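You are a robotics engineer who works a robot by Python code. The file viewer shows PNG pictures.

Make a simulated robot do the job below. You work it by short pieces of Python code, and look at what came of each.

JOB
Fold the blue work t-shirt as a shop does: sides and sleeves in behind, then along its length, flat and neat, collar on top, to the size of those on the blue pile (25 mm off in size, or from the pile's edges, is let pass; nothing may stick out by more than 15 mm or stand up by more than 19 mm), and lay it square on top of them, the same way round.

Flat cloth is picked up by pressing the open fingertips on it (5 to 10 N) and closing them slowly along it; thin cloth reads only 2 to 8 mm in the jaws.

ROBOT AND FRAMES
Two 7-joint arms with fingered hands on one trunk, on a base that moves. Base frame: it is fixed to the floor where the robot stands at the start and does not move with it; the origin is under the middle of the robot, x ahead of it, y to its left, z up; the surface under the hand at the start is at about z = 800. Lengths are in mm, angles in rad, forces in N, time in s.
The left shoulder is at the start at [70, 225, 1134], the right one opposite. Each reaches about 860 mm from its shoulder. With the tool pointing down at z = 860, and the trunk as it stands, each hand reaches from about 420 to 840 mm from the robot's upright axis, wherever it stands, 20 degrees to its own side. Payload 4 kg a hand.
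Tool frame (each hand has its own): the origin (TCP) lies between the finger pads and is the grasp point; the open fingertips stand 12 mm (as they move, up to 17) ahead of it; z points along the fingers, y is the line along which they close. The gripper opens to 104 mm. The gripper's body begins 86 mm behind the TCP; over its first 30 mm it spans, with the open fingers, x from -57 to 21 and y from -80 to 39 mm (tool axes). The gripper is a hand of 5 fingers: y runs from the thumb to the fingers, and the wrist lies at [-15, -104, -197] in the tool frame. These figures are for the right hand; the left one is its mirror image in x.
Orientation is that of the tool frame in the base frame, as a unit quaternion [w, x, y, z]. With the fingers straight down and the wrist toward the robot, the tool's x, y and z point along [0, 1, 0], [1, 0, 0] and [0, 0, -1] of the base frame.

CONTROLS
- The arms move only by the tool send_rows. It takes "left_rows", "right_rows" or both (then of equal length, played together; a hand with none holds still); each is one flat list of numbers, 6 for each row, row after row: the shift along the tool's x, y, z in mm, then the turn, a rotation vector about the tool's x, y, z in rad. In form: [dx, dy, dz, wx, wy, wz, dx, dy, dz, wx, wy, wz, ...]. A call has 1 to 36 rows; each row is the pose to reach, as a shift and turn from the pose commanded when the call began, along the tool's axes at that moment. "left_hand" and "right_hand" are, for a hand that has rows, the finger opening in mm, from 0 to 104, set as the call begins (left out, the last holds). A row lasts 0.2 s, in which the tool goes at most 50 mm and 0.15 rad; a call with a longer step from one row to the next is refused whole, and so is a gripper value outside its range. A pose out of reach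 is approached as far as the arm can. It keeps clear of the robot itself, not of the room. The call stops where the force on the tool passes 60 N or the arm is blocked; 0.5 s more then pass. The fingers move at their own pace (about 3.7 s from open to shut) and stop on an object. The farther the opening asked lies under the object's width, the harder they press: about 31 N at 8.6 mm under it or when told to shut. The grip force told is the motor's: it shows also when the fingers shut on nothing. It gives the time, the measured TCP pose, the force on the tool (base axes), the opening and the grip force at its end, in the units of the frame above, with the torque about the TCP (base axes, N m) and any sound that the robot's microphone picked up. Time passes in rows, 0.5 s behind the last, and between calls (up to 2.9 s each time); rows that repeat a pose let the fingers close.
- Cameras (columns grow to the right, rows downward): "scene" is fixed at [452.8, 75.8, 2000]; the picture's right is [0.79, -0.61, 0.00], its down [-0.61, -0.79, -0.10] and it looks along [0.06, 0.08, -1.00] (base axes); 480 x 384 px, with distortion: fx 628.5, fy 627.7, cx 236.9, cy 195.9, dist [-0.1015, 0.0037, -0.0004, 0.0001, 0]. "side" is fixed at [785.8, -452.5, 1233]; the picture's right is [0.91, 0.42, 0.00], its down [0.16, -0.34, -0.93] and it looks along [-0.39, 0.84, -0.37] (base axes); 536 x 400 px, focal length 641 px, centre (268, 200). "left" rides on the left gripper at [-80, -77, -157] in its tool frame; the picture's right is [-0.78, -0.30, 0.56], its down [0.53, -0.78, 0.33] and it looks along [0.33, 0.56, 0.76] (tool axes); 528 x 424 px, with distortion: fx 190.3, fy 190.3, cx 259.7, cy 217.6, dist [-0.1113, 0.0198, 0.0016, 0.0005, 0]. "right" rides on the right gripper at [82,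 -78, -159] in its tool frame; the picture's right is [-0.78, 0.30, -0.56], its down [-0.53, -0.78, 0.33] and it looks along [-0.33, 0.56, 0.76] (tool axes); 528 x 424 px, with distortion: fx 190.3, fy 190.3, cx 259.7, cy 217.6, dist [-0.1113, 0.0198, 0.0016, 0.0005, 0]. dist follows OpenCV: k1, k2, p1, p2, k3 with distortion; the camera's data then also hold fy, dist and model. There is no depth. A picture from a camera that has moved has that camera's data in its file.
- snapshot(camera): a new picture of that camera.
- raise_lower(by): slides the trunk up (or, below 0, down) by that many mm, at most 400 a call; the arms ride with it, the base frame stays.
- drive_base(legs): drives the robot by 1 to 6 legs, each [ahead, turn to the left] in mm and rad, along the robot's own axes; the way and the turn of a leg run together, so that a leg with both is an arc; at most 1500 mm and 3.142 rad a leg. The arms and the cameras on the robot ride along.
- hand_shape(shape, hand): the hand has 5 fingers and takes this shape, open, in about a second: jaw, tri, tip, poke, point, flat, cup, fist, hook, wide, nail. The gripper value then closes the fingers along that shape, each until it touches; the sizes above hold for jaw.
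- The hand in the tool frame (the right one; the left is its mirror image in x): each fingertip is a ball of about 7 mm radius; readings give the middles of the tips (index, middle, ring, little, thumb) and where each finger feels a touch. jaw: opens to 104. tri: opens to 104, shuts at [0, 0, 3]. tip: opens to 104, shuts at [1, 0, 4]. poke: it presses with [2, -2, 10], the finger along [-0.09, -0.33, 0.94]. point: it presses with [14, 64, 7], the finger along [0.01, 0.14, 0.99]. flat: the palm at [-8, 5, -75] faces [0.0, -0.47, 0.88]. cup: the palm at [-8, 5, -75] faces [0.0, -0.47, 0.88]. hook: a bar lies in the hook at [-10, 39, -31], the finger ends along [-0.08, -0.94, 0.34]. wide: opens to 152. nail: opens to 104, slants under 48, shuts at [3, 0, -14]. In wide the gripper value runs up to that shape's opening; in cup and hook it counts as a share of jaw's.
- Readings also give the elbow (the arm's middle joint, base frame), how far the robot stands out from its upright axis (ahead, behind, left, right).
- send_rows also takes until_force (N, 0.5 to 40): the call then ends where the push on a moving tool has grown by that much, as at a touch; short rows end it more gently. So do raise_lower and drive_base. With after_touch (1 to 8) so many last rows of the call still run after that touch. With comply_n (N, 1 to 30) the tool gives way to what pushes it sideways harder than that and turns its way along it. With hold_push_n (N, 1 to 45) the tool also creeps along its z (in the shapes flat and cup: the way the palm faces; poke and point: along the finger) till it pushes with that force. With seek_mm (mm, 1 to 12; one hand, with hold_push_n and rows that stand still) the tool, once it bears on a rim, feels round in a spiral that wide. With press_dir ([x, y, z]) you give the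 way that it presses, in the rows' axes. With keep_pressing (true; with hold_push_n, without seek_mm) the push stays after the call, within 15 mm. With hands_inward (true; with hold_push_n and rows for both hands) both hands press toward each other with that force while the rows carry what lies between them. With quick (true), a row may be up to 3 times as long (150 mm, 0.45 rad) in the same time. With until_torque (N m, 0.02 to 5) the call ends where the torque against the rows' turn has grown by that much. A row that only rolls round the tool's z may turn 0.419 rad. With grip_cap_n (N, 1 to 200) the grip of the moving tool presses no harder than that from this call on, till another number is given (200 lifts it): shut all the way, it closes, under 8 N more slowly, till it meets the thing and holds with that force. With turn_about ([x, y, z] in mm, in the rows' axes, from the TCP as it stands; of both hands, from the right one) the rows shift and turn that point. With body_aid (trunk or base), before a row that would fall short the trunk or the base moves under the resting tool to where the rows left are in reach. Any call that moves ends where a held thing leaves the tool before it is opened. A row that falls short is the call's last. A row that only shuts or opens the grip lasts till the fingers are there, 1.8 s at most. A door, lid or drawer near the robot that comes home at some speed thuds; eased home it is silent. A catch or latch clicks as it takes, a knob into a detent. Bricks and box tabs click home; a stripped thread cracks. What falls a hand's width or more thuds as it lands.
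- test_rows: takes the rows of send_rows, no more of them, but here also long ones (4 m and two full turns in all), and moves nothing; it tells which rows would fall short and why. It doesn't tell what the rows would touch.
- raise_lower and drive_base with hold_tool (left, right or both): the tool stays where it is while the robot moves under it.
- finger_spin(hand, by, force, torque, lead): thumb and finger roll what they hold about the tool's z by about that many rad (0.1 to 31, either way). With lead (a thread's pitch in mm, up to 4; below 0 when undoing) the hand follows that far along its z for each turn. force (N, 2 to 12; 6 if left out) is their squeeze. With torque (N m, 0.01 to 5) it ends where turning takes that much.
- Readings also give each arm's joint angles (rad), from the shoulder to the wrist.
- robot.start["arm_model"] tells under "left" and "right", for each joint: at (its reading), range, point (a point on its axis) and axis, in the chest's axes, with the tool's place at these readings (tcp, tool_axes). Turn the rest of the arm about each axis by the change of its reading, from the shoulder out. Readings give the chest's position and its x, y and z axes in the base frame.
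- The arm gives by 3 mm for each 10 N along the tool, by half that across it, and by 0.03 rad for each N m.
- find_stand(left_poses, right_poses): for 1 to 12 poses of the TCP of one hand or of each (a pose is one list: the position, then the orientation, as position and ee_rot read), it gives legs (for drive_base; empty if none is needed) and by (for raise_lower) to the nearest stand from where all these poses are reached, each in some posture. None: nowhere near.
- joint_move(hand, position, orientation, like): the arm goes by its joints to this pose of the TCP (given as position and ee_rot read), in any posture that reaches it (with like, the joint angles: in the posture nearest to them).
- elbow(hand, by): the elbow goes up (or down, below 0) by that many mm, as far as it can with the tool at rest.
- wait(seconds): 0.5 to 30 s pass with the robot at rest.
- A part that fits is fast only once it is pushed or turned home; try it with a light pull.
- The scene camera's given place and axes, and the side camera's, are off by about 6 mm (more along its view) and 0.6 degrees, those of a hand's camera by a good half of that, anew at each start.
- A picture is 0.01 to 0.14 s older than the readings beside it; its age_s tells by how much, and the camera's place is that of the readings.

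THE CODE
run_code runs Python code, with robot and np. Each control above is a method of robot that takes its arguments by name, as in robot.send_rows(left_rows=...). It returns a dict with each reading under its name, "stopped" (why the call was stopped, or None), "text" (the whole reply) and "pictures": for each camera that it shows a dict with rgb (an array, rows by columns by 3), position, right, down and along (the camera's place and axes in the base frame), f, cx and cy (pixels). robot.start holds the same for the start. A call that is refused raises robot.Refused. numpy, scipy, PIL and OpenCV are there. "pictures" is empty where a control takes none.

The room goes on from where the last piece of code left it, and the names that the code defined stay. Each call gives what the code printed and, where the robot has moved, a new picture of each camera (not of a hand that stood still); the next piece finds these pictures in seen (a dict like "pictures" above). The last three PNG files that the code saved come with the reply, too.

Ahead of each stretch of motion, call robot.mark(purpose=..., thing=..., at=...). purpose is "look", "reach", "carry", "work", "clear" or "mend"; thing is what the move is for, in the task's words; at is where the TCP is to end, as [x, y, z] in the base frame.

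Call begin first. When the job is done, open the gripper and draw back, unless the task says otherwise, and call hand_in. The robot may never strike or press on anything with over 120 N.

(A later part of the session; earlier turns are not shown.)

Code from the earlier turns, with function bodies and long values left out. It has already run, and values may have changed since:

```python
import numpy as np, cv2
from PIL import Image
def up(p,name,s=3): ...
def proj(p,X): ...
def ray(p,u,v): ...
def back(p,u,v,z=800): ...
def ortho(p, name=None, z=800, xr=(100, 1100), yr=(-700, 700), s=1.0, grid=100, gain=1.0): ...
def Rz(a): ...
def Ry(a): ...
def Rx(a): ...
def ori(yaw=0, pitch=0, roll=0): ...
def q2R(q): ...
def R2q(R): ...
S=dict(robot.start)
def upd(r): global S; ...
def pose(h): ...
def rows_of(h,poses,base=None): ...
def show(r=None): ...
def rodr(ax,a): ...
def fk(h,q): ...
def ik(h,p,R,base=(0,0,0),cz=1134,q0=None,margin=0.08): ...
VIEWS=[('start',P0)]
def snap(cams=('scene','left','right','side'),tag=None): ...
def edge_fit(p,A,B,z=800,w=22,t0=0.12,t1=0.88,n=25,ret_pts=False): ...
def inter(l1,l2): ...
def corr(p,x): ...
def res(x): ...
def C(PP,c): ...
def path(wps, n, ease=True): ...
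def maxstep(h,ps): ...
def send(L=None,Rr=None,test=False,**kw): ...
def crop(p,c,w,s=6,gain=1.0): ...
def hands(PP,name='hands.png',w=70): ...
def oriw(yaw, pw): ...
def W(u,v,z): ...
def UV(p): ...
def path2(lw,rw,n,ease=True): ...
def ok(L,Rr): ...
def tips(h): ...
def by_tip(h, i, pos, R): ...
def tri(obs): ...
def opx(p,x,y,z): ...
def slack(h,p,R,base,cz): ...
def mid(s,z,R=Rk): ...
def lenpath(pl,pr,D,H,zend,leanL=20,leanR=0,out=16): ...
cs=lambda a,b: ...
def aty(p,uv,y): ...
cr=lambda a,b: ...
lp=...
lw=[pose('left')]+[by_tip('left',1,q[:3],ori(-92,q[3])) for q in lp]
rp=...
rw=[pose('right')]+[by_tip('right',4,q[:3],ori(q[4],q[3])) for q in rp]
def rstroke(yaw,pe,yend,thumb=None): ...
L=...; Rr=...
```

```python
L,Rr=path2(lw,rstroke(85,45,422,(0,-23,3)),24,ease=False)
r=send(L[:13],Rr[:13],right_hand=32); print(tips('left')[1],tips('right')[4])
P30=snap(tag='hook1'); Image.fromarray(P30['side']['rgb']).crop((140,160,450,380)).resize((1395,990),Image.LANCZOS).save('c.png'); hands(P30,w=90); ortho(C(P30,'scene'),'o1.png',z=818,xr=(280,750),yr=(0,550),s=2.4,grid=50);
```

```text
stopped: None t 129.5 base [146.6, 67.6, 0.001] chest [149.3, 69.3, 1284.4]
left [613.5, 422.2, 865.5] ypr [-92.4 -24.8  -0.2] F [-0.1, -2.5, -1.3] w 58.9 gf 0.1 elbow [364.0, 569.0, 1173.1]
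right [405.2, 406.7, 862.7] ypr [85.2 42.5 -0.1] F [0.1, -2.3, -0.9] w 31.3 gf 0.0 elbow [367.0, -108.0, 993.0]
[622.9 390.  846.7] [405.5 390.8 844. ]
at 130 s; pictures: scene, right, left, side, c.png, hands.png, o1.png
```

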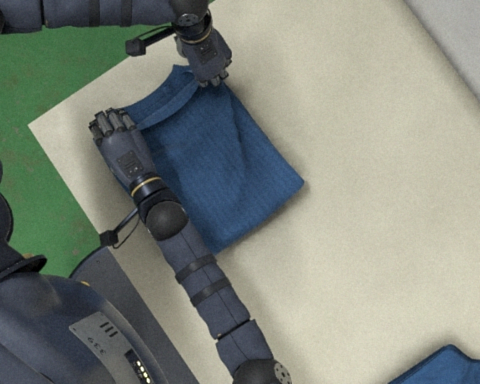

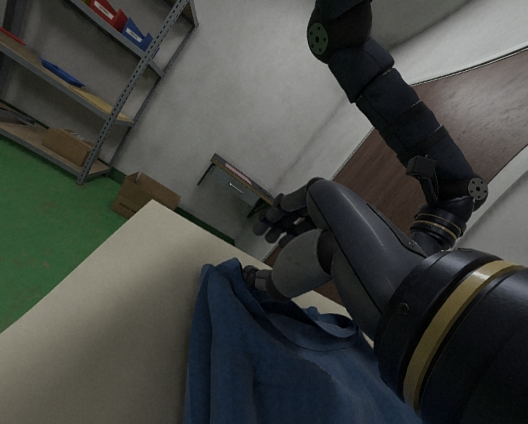

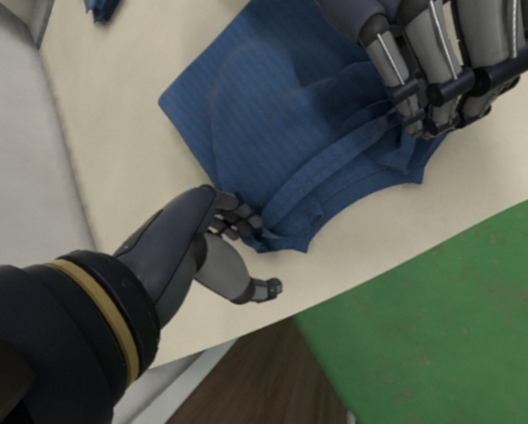

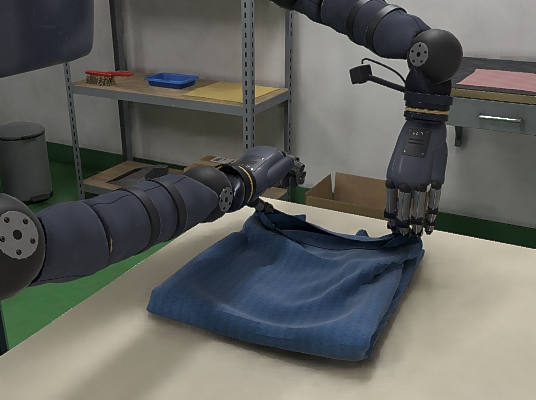

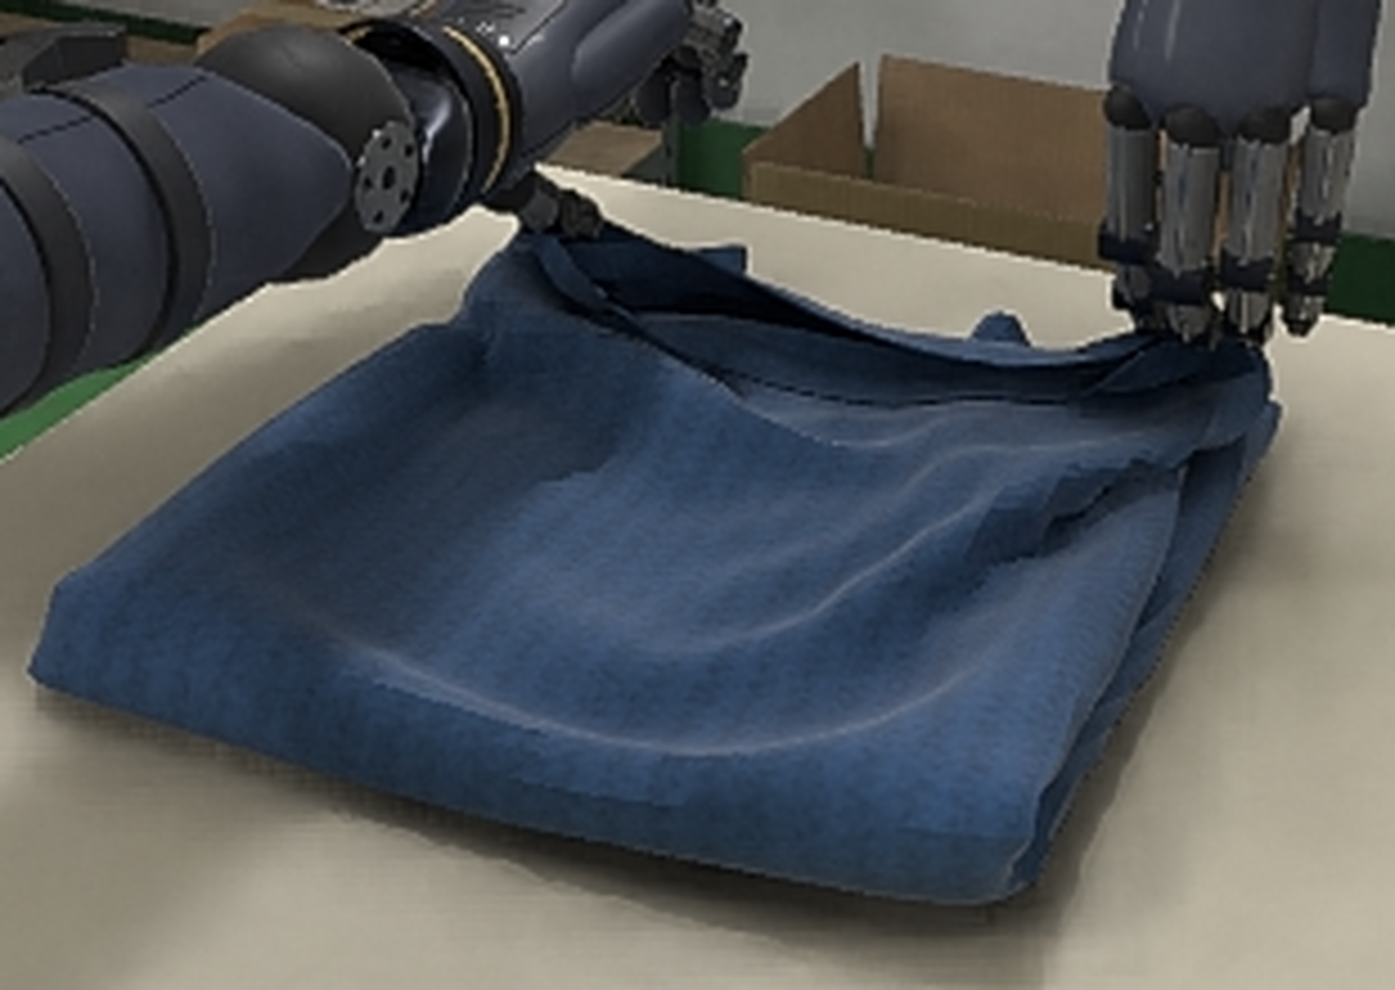

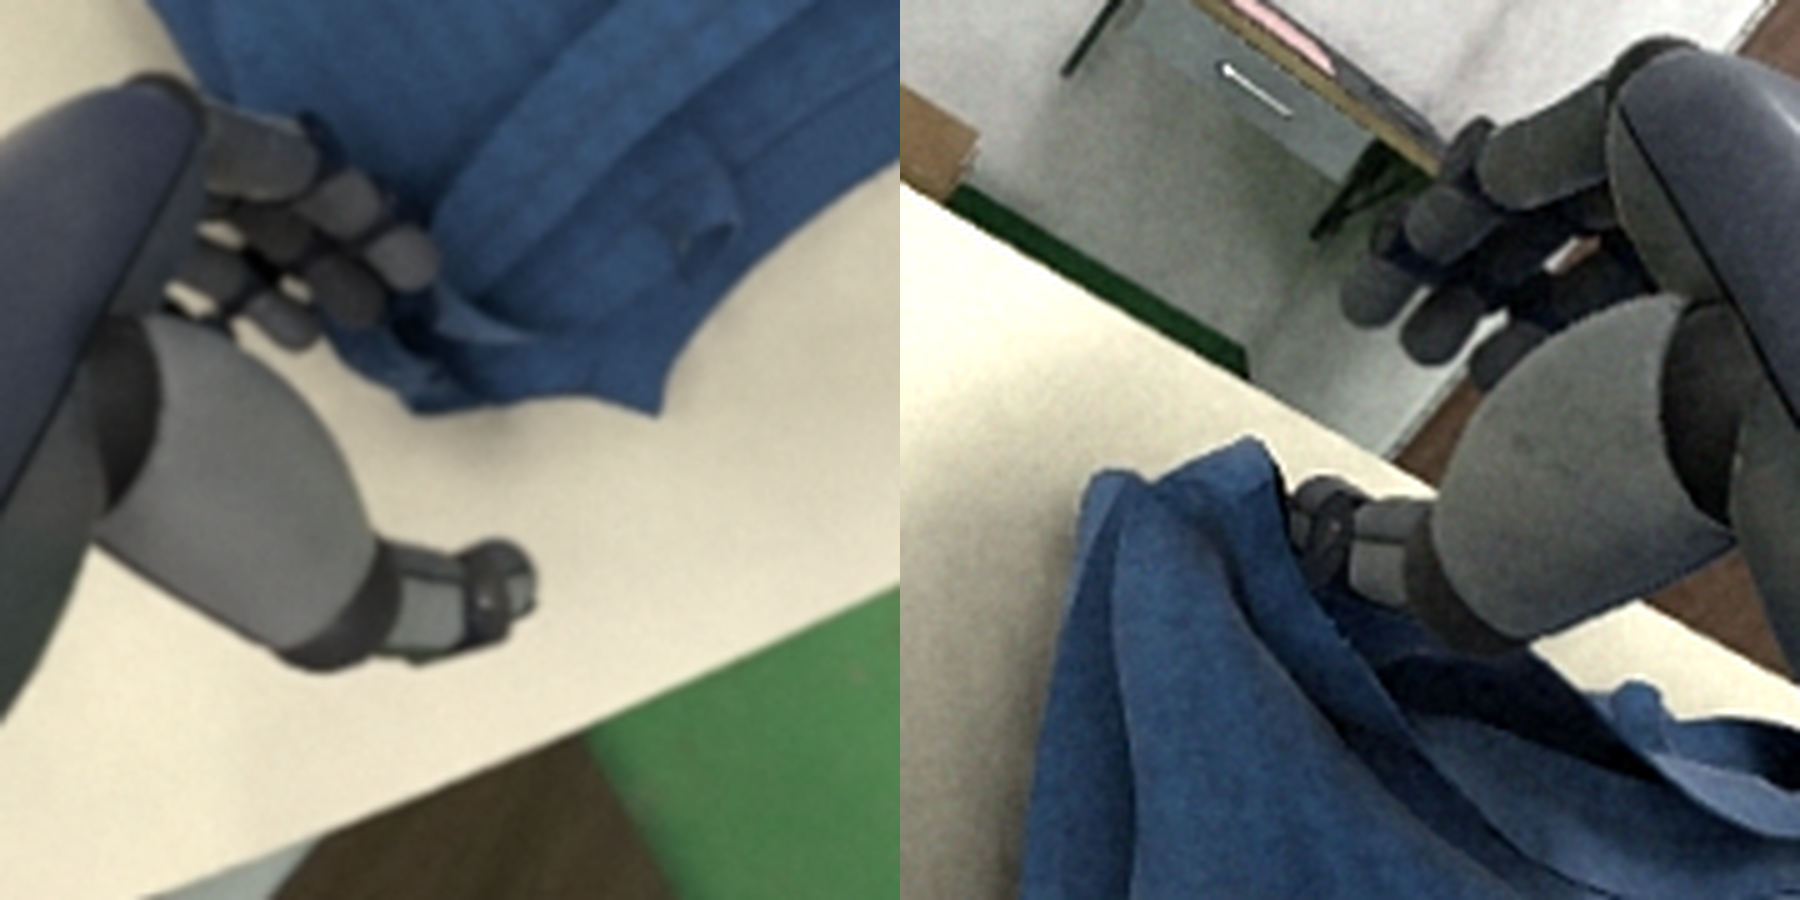

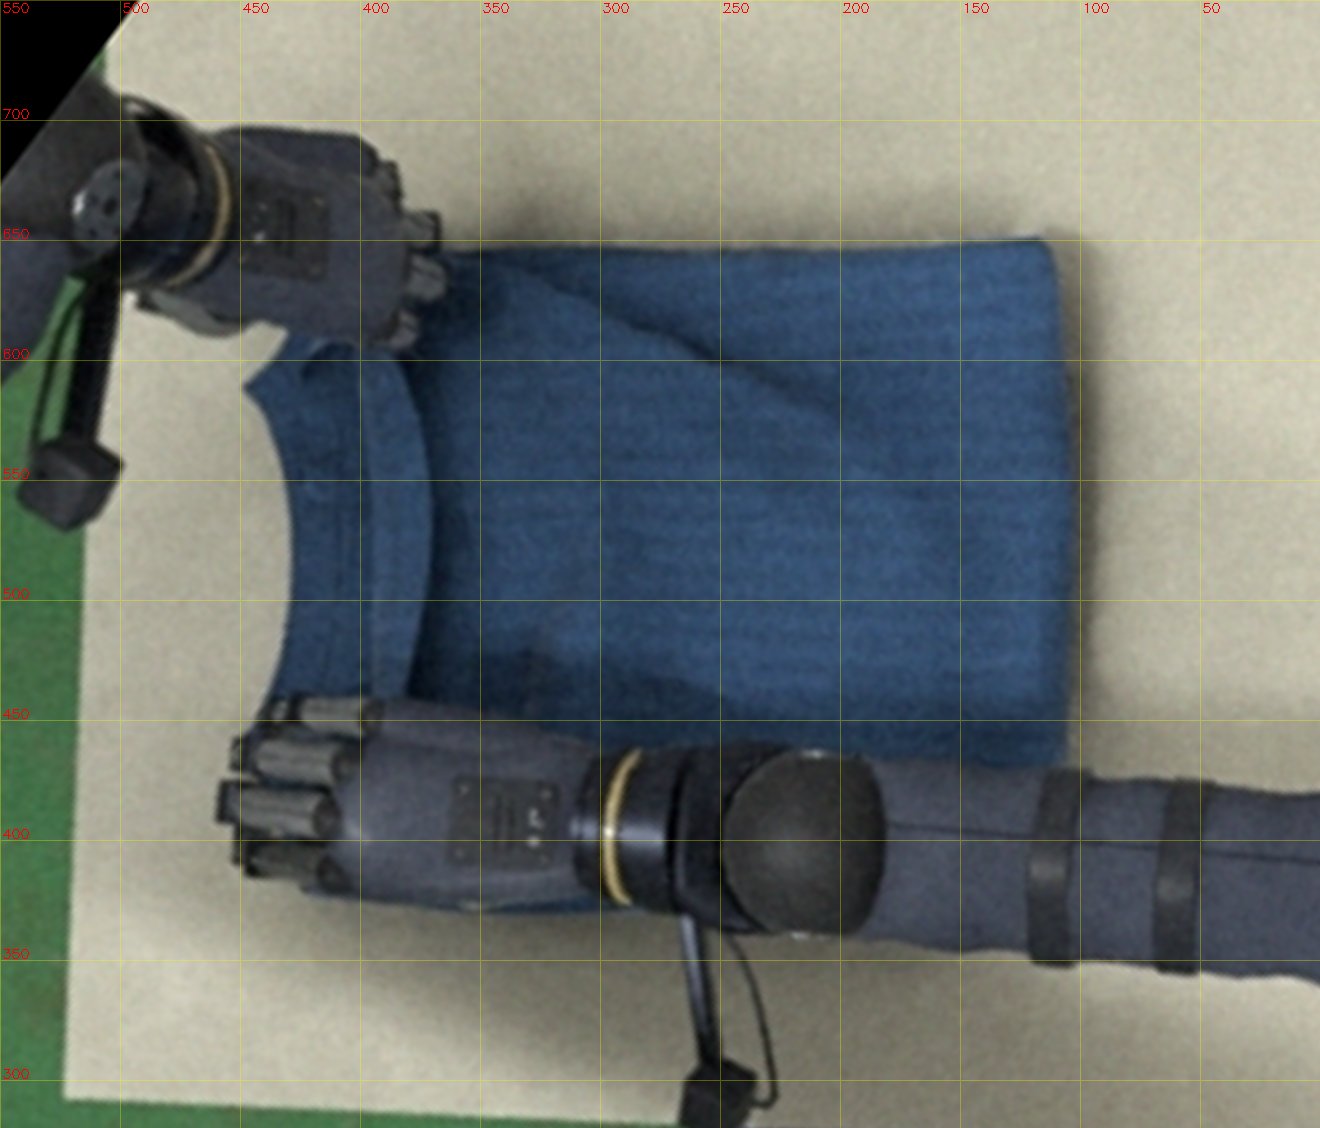

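```python
for a,b in zip(L[12:],Rr[12:]):
    print(np.round(a[0]+a[1]@np.array(S['left_fingertips'][1])), np.round(b[0]+b[1]@np.array(S['right_fingertips'][4])))
PP=snap(tag='pre')
ortho(C(PP,'scene'),'o.png',z=815,xr=(300,720),yr=(30,520),s=2,grid=50,gain=1.3)
up(PP['side'],'side.png',2)
```

```text
[623. 389. 848.] [405. 390. 844.]
[624. 397. 847.] [403. 395. 843.]
[624. 404. 845.] [402. 400. 842.]
[624. 411. 843.] [400. 406. 841.]
[625. 418. 841.] [398. 412. 840.]
[625. 425. 840.] [397. 416. 839.]
[625. 432. 844.] [397. 419. 842.]
[625. 436. 851.] [397. 421. 848.]
[625. 436. 857.] [397. 420. 853.]
[624. 435. 863.] [397. 418. 859.]
[623. 435. 870.] [398. 413. 866.]
[622. 434. 876.] [400. 407. 873.]
at 130 s; pictures: o.png, side.png
```

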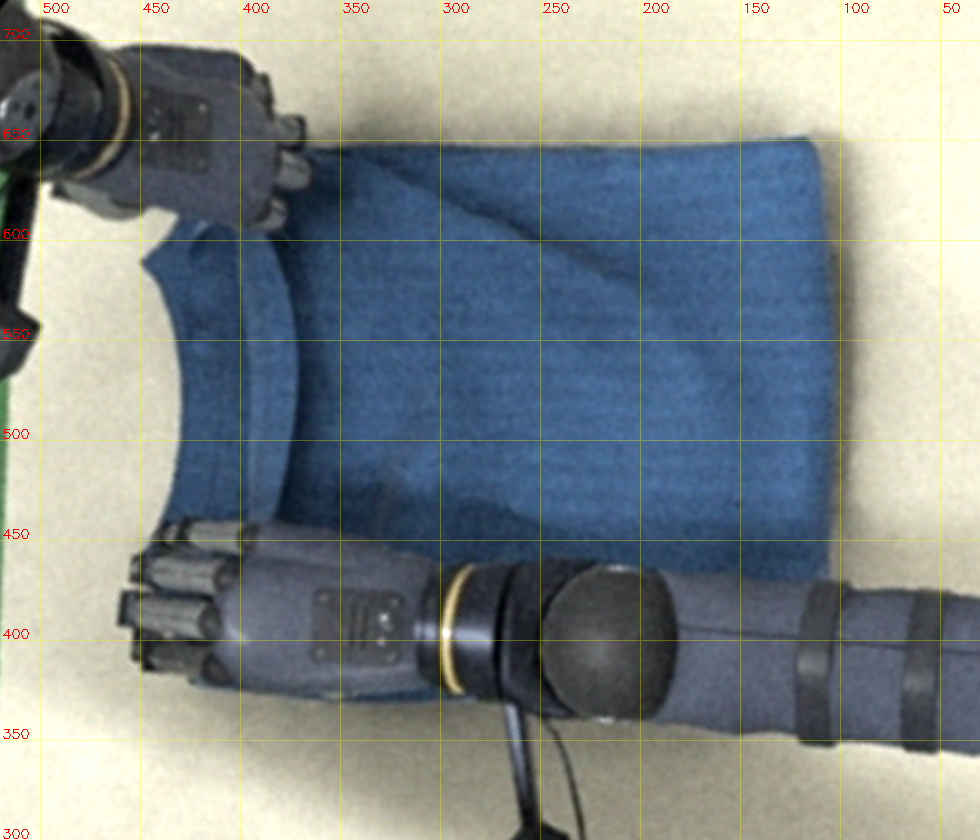

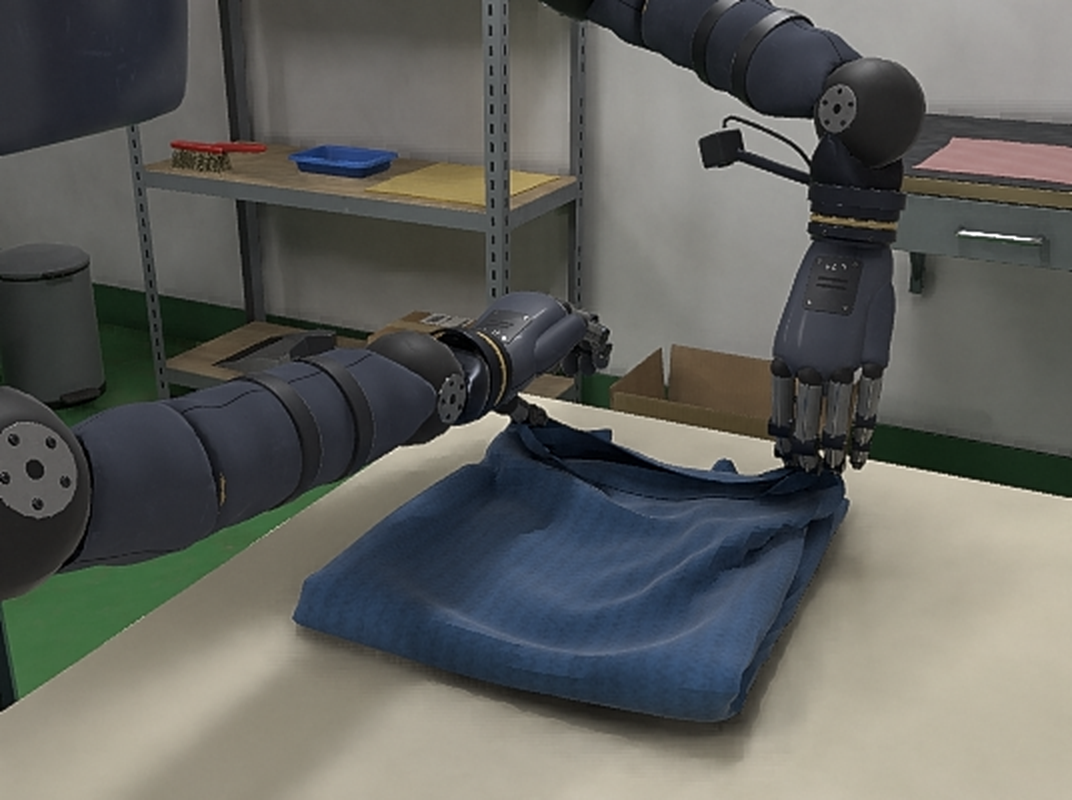

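```python
robot.mark(purpose='work',thing='hem of the blue t-shirt',at=list(map(float,L[-1][0])))
r=send(L[13:],Rr[13:])
PP=snap(tag='hemflip')
ortho(C(PP,'scene'),'o.png',z=815,xr=(300,720),yr=(30,520),s=2,grid=50,gain=1.3)
Image.fromarray(crop(PP['side'],(300,265),130,4,1.3)).save('side.png')
hands(PP,w=100)
```

```text
stopped: None t 134.7 base [146.6, 67.6, 0.001] chest [149.5, 68.9, 1285.0]
left [612.8, 466.6, 892.4] ypr [-92.1 -20.2  -0.1] F [0.3, -1.6, 0.9] w 58.9 gf 0.1 elbow [343.0, 586.0, 1193.0]
right [399.2, 421.4, 892.2] ypr [85.1 45.3  0. ] F [0.0, -1.2, -1.1] w 31.3 gf 0.1 elbow [418.0, -94.0, 1028.0]
at 135 s; pictures: scene, right, left, side, o.png, side.png, hands.png
```

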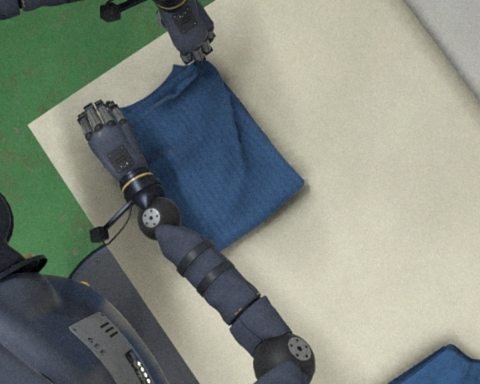

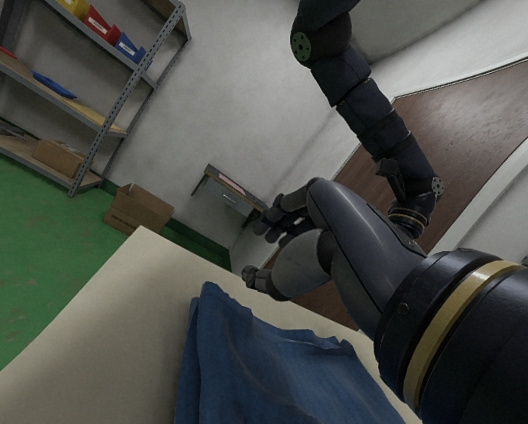

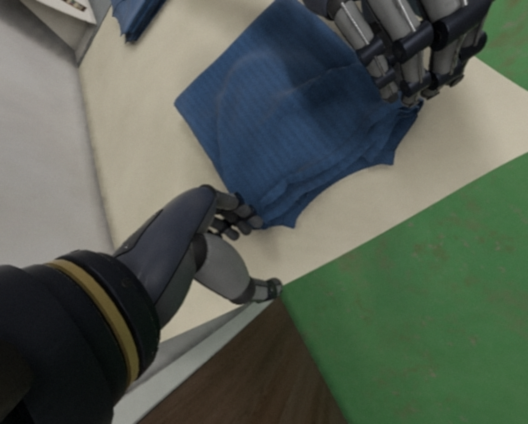

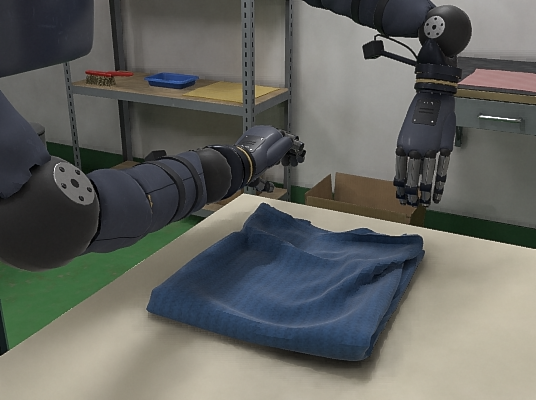

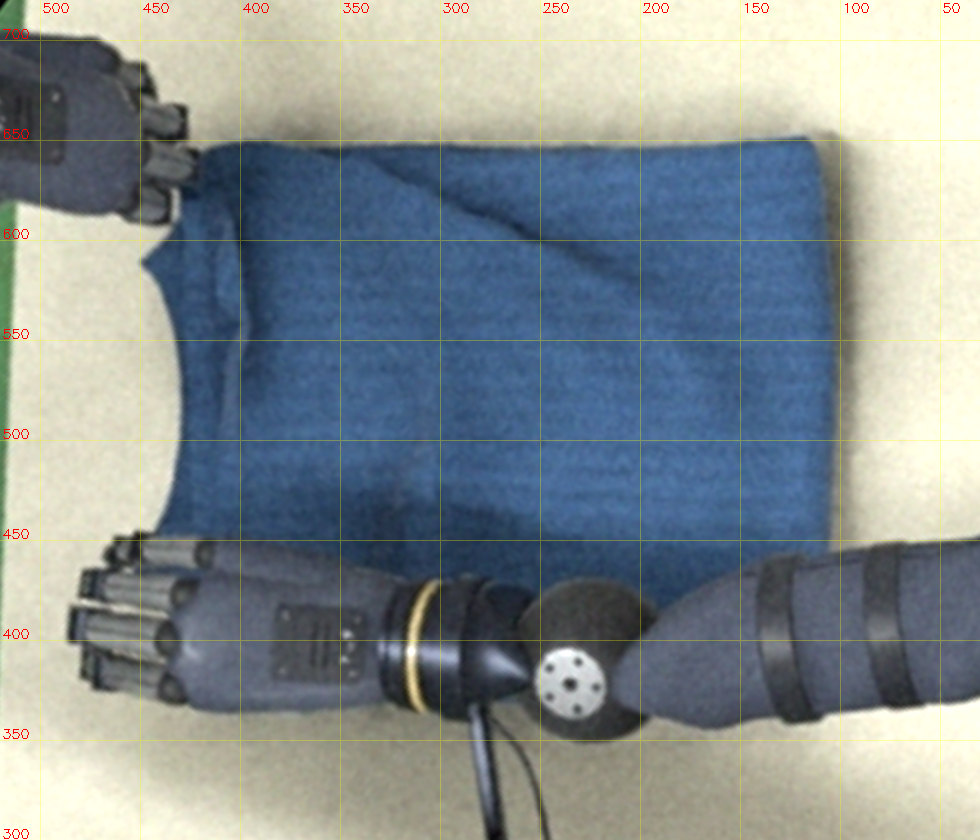

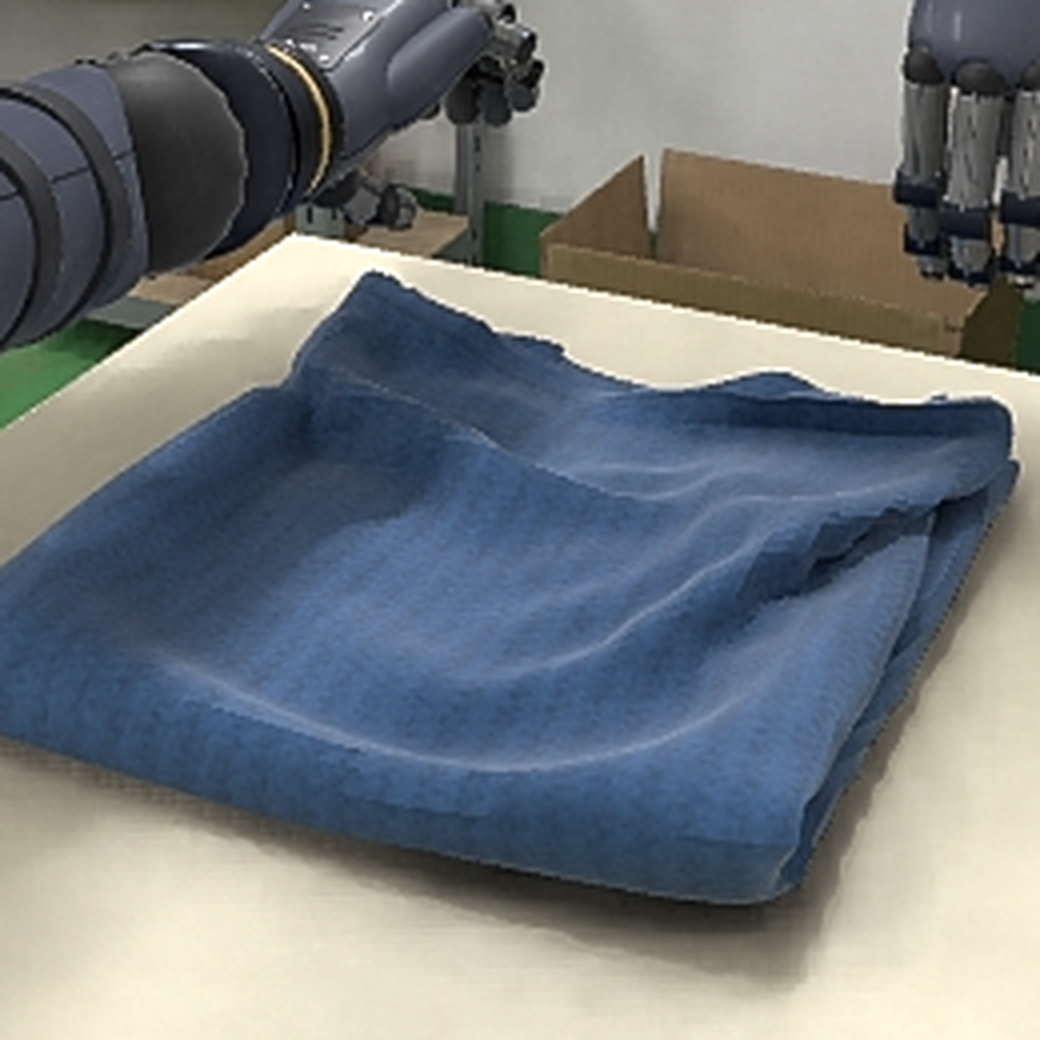

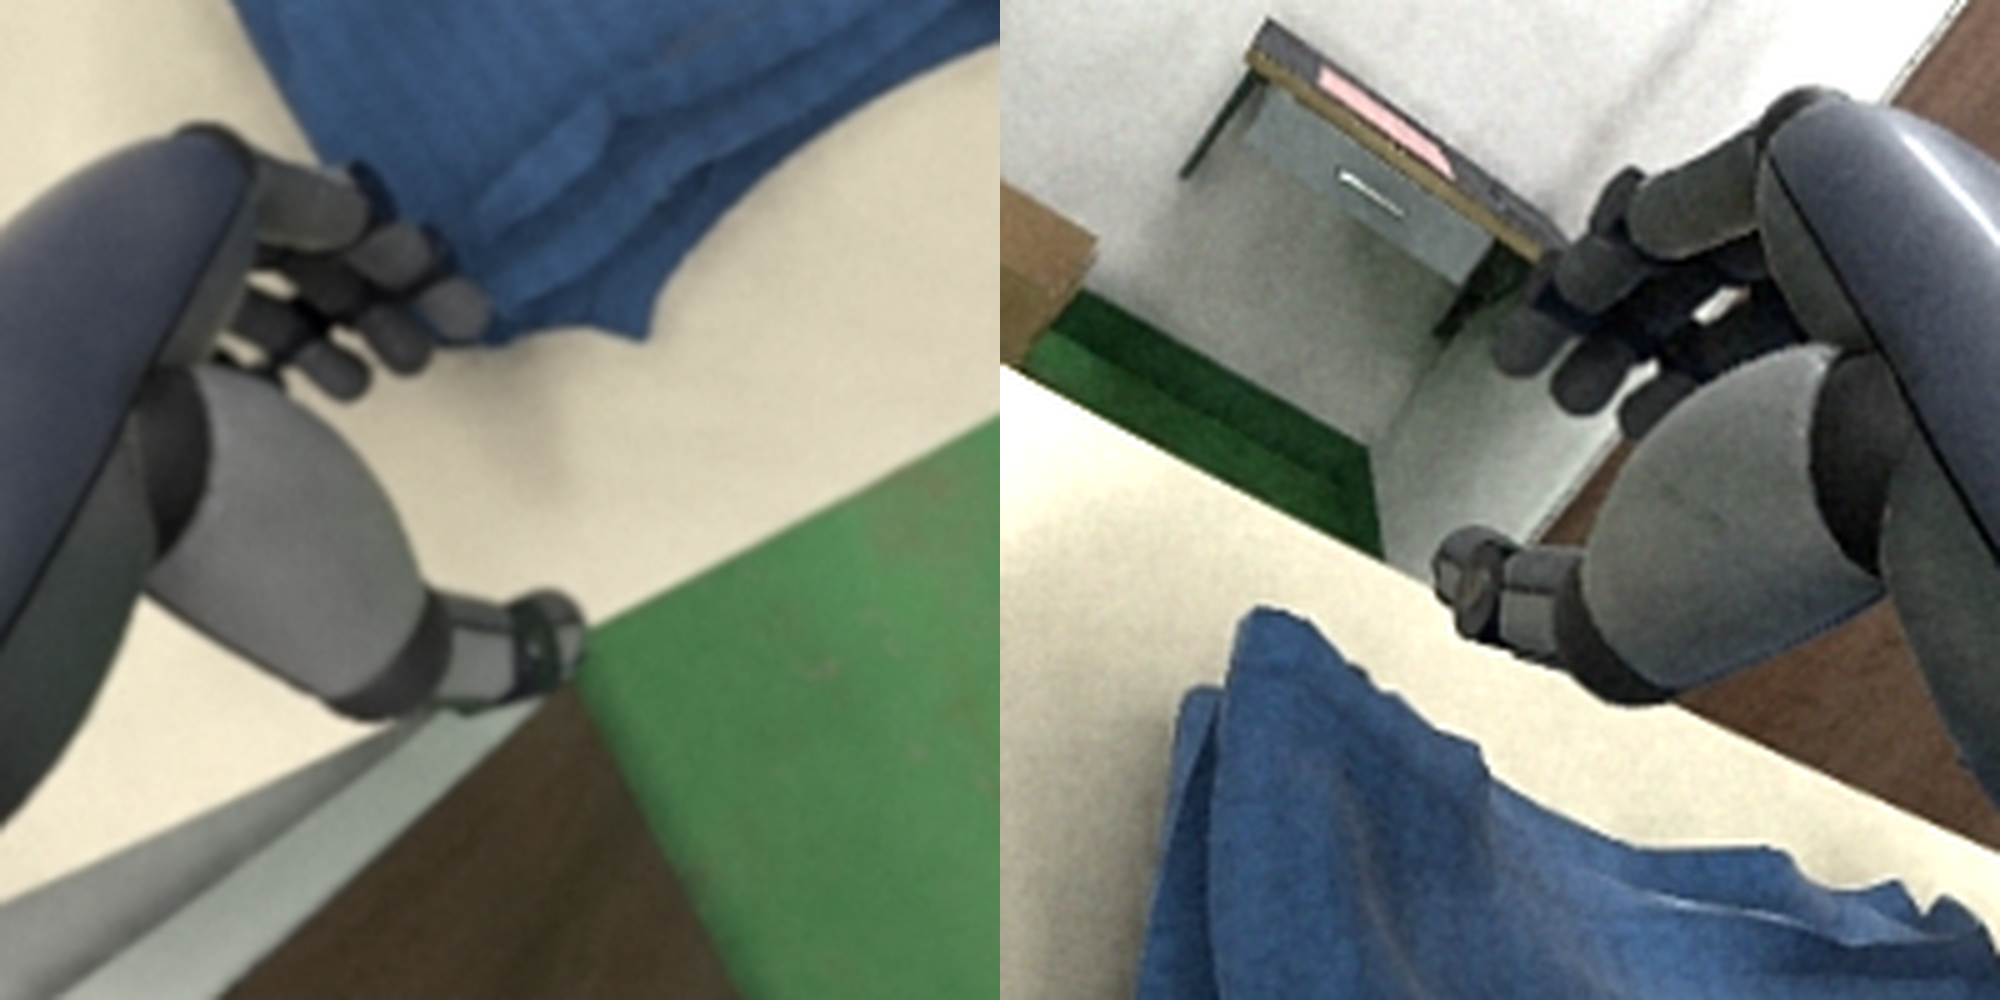

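```python
a=ortho(C(PP,'left'),None,z=820,xr=(340,680),yr=(320,480),s=3,grid=50,gain=1.8)
b=ortho(C(PP,'scene'),None,z=820,xr=(340,680),yr=(320,480),s=3,grid=50,gain=1.8)
Image.fromarray(np.hstack([a,b])).save('o.png')
Image.fromarray(crop(PP['left'],(335,170),90,6,2.0)).save('l.png')
Image.fromarray(crop(PP['right'],(270,345),90,6,2.5)).save('r.png')
```

```text
at 135 s; pictures: o.png, l.png, r.png
```

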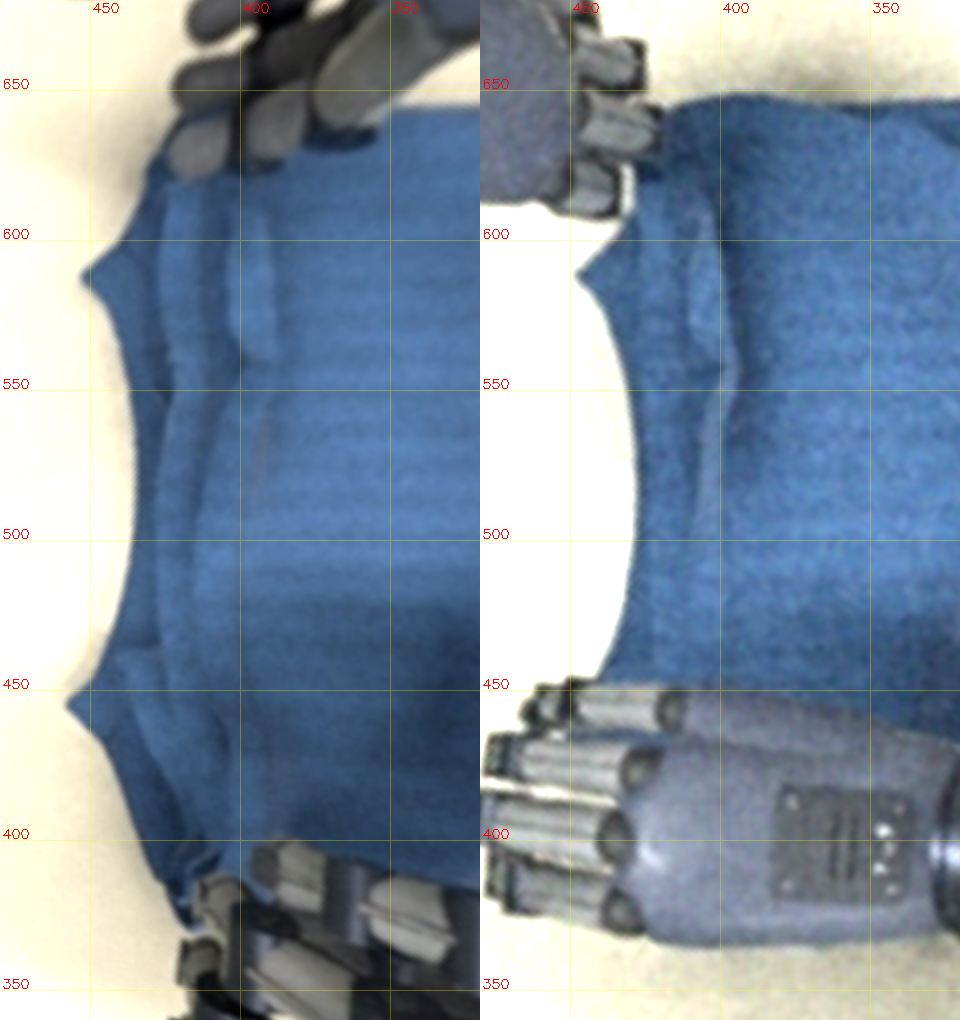

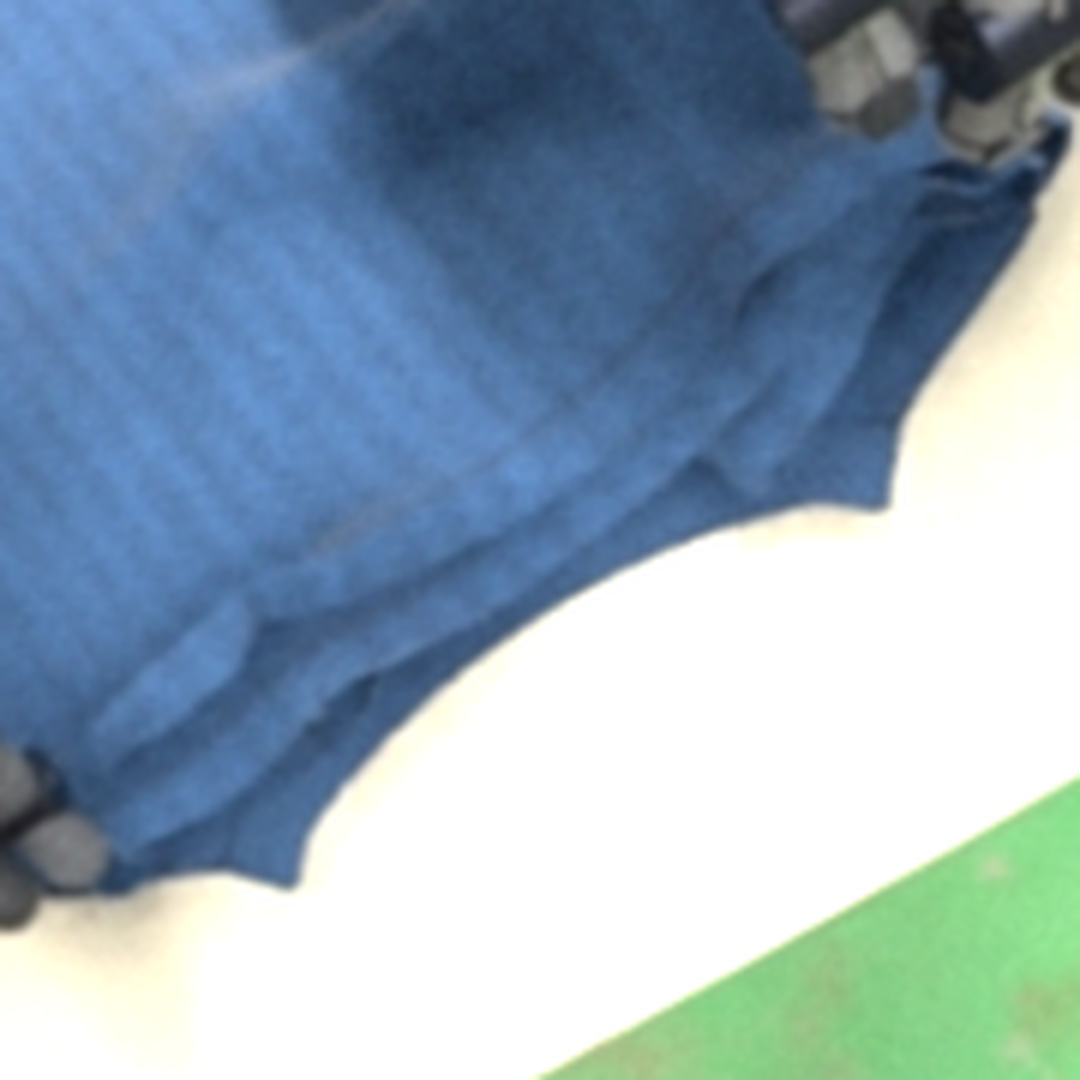

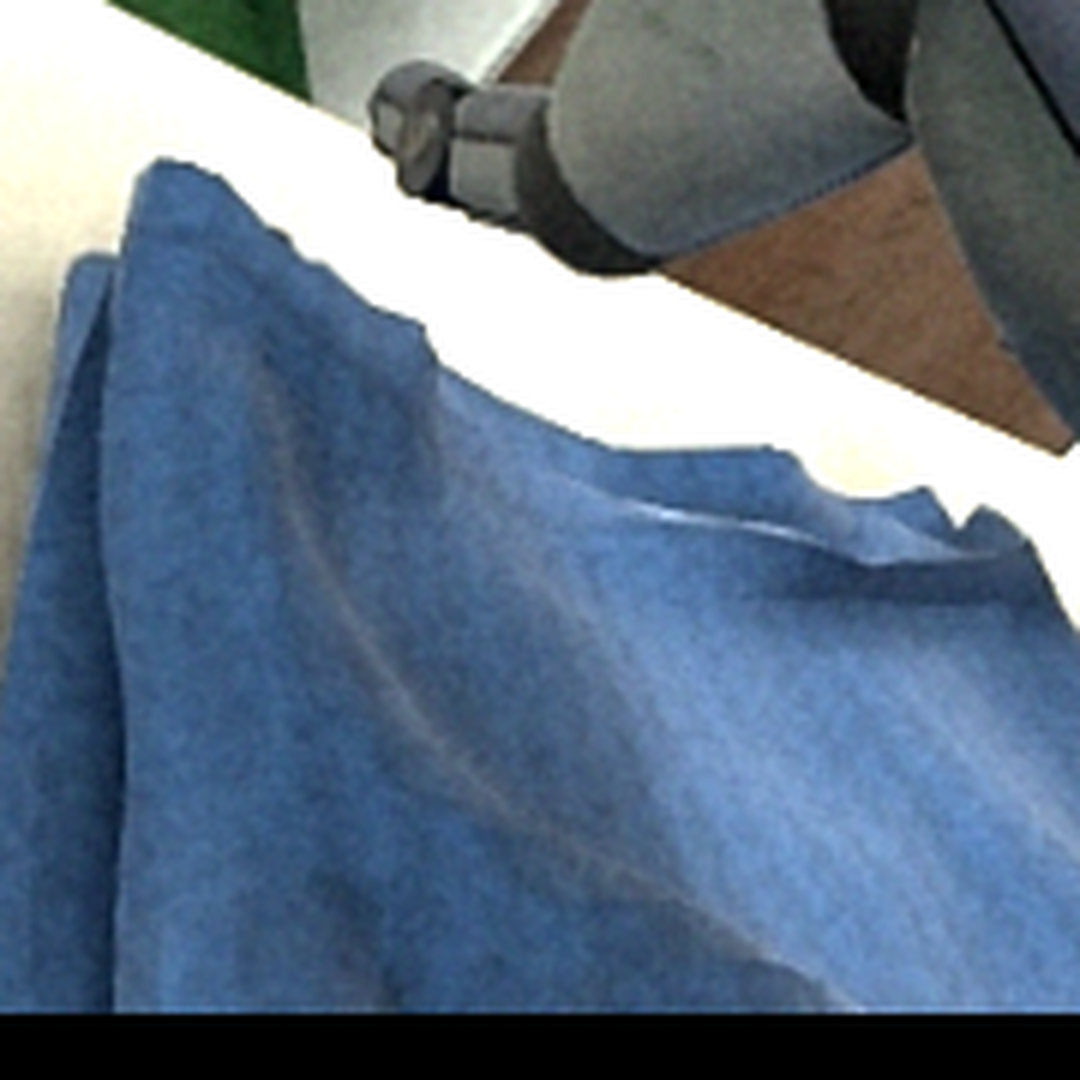

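```python
ims=[]
for i in (1,19,28,29):
    d=VIEWS[i][1]
    ims.append(ortho(C(d,'scene'),None,z=808,xr=(200,1000),yr=(-300,520),s=1,grid=100,gain=1.5))
Image.fromarray(np.vstack([np.hstack(ims[:2]),np.hstack(ims[2:])])).save('o.png')
d=VIEWS[29][1]
Image.fromarray(crop(d['side'],(300,280),150,4,1.5)).save('side.png')
d=VIEWS[31][1]
up(d['side'],'side2.png',2)
```

```text
at 135 s; pictures: o.png, side.png, side2.png
```

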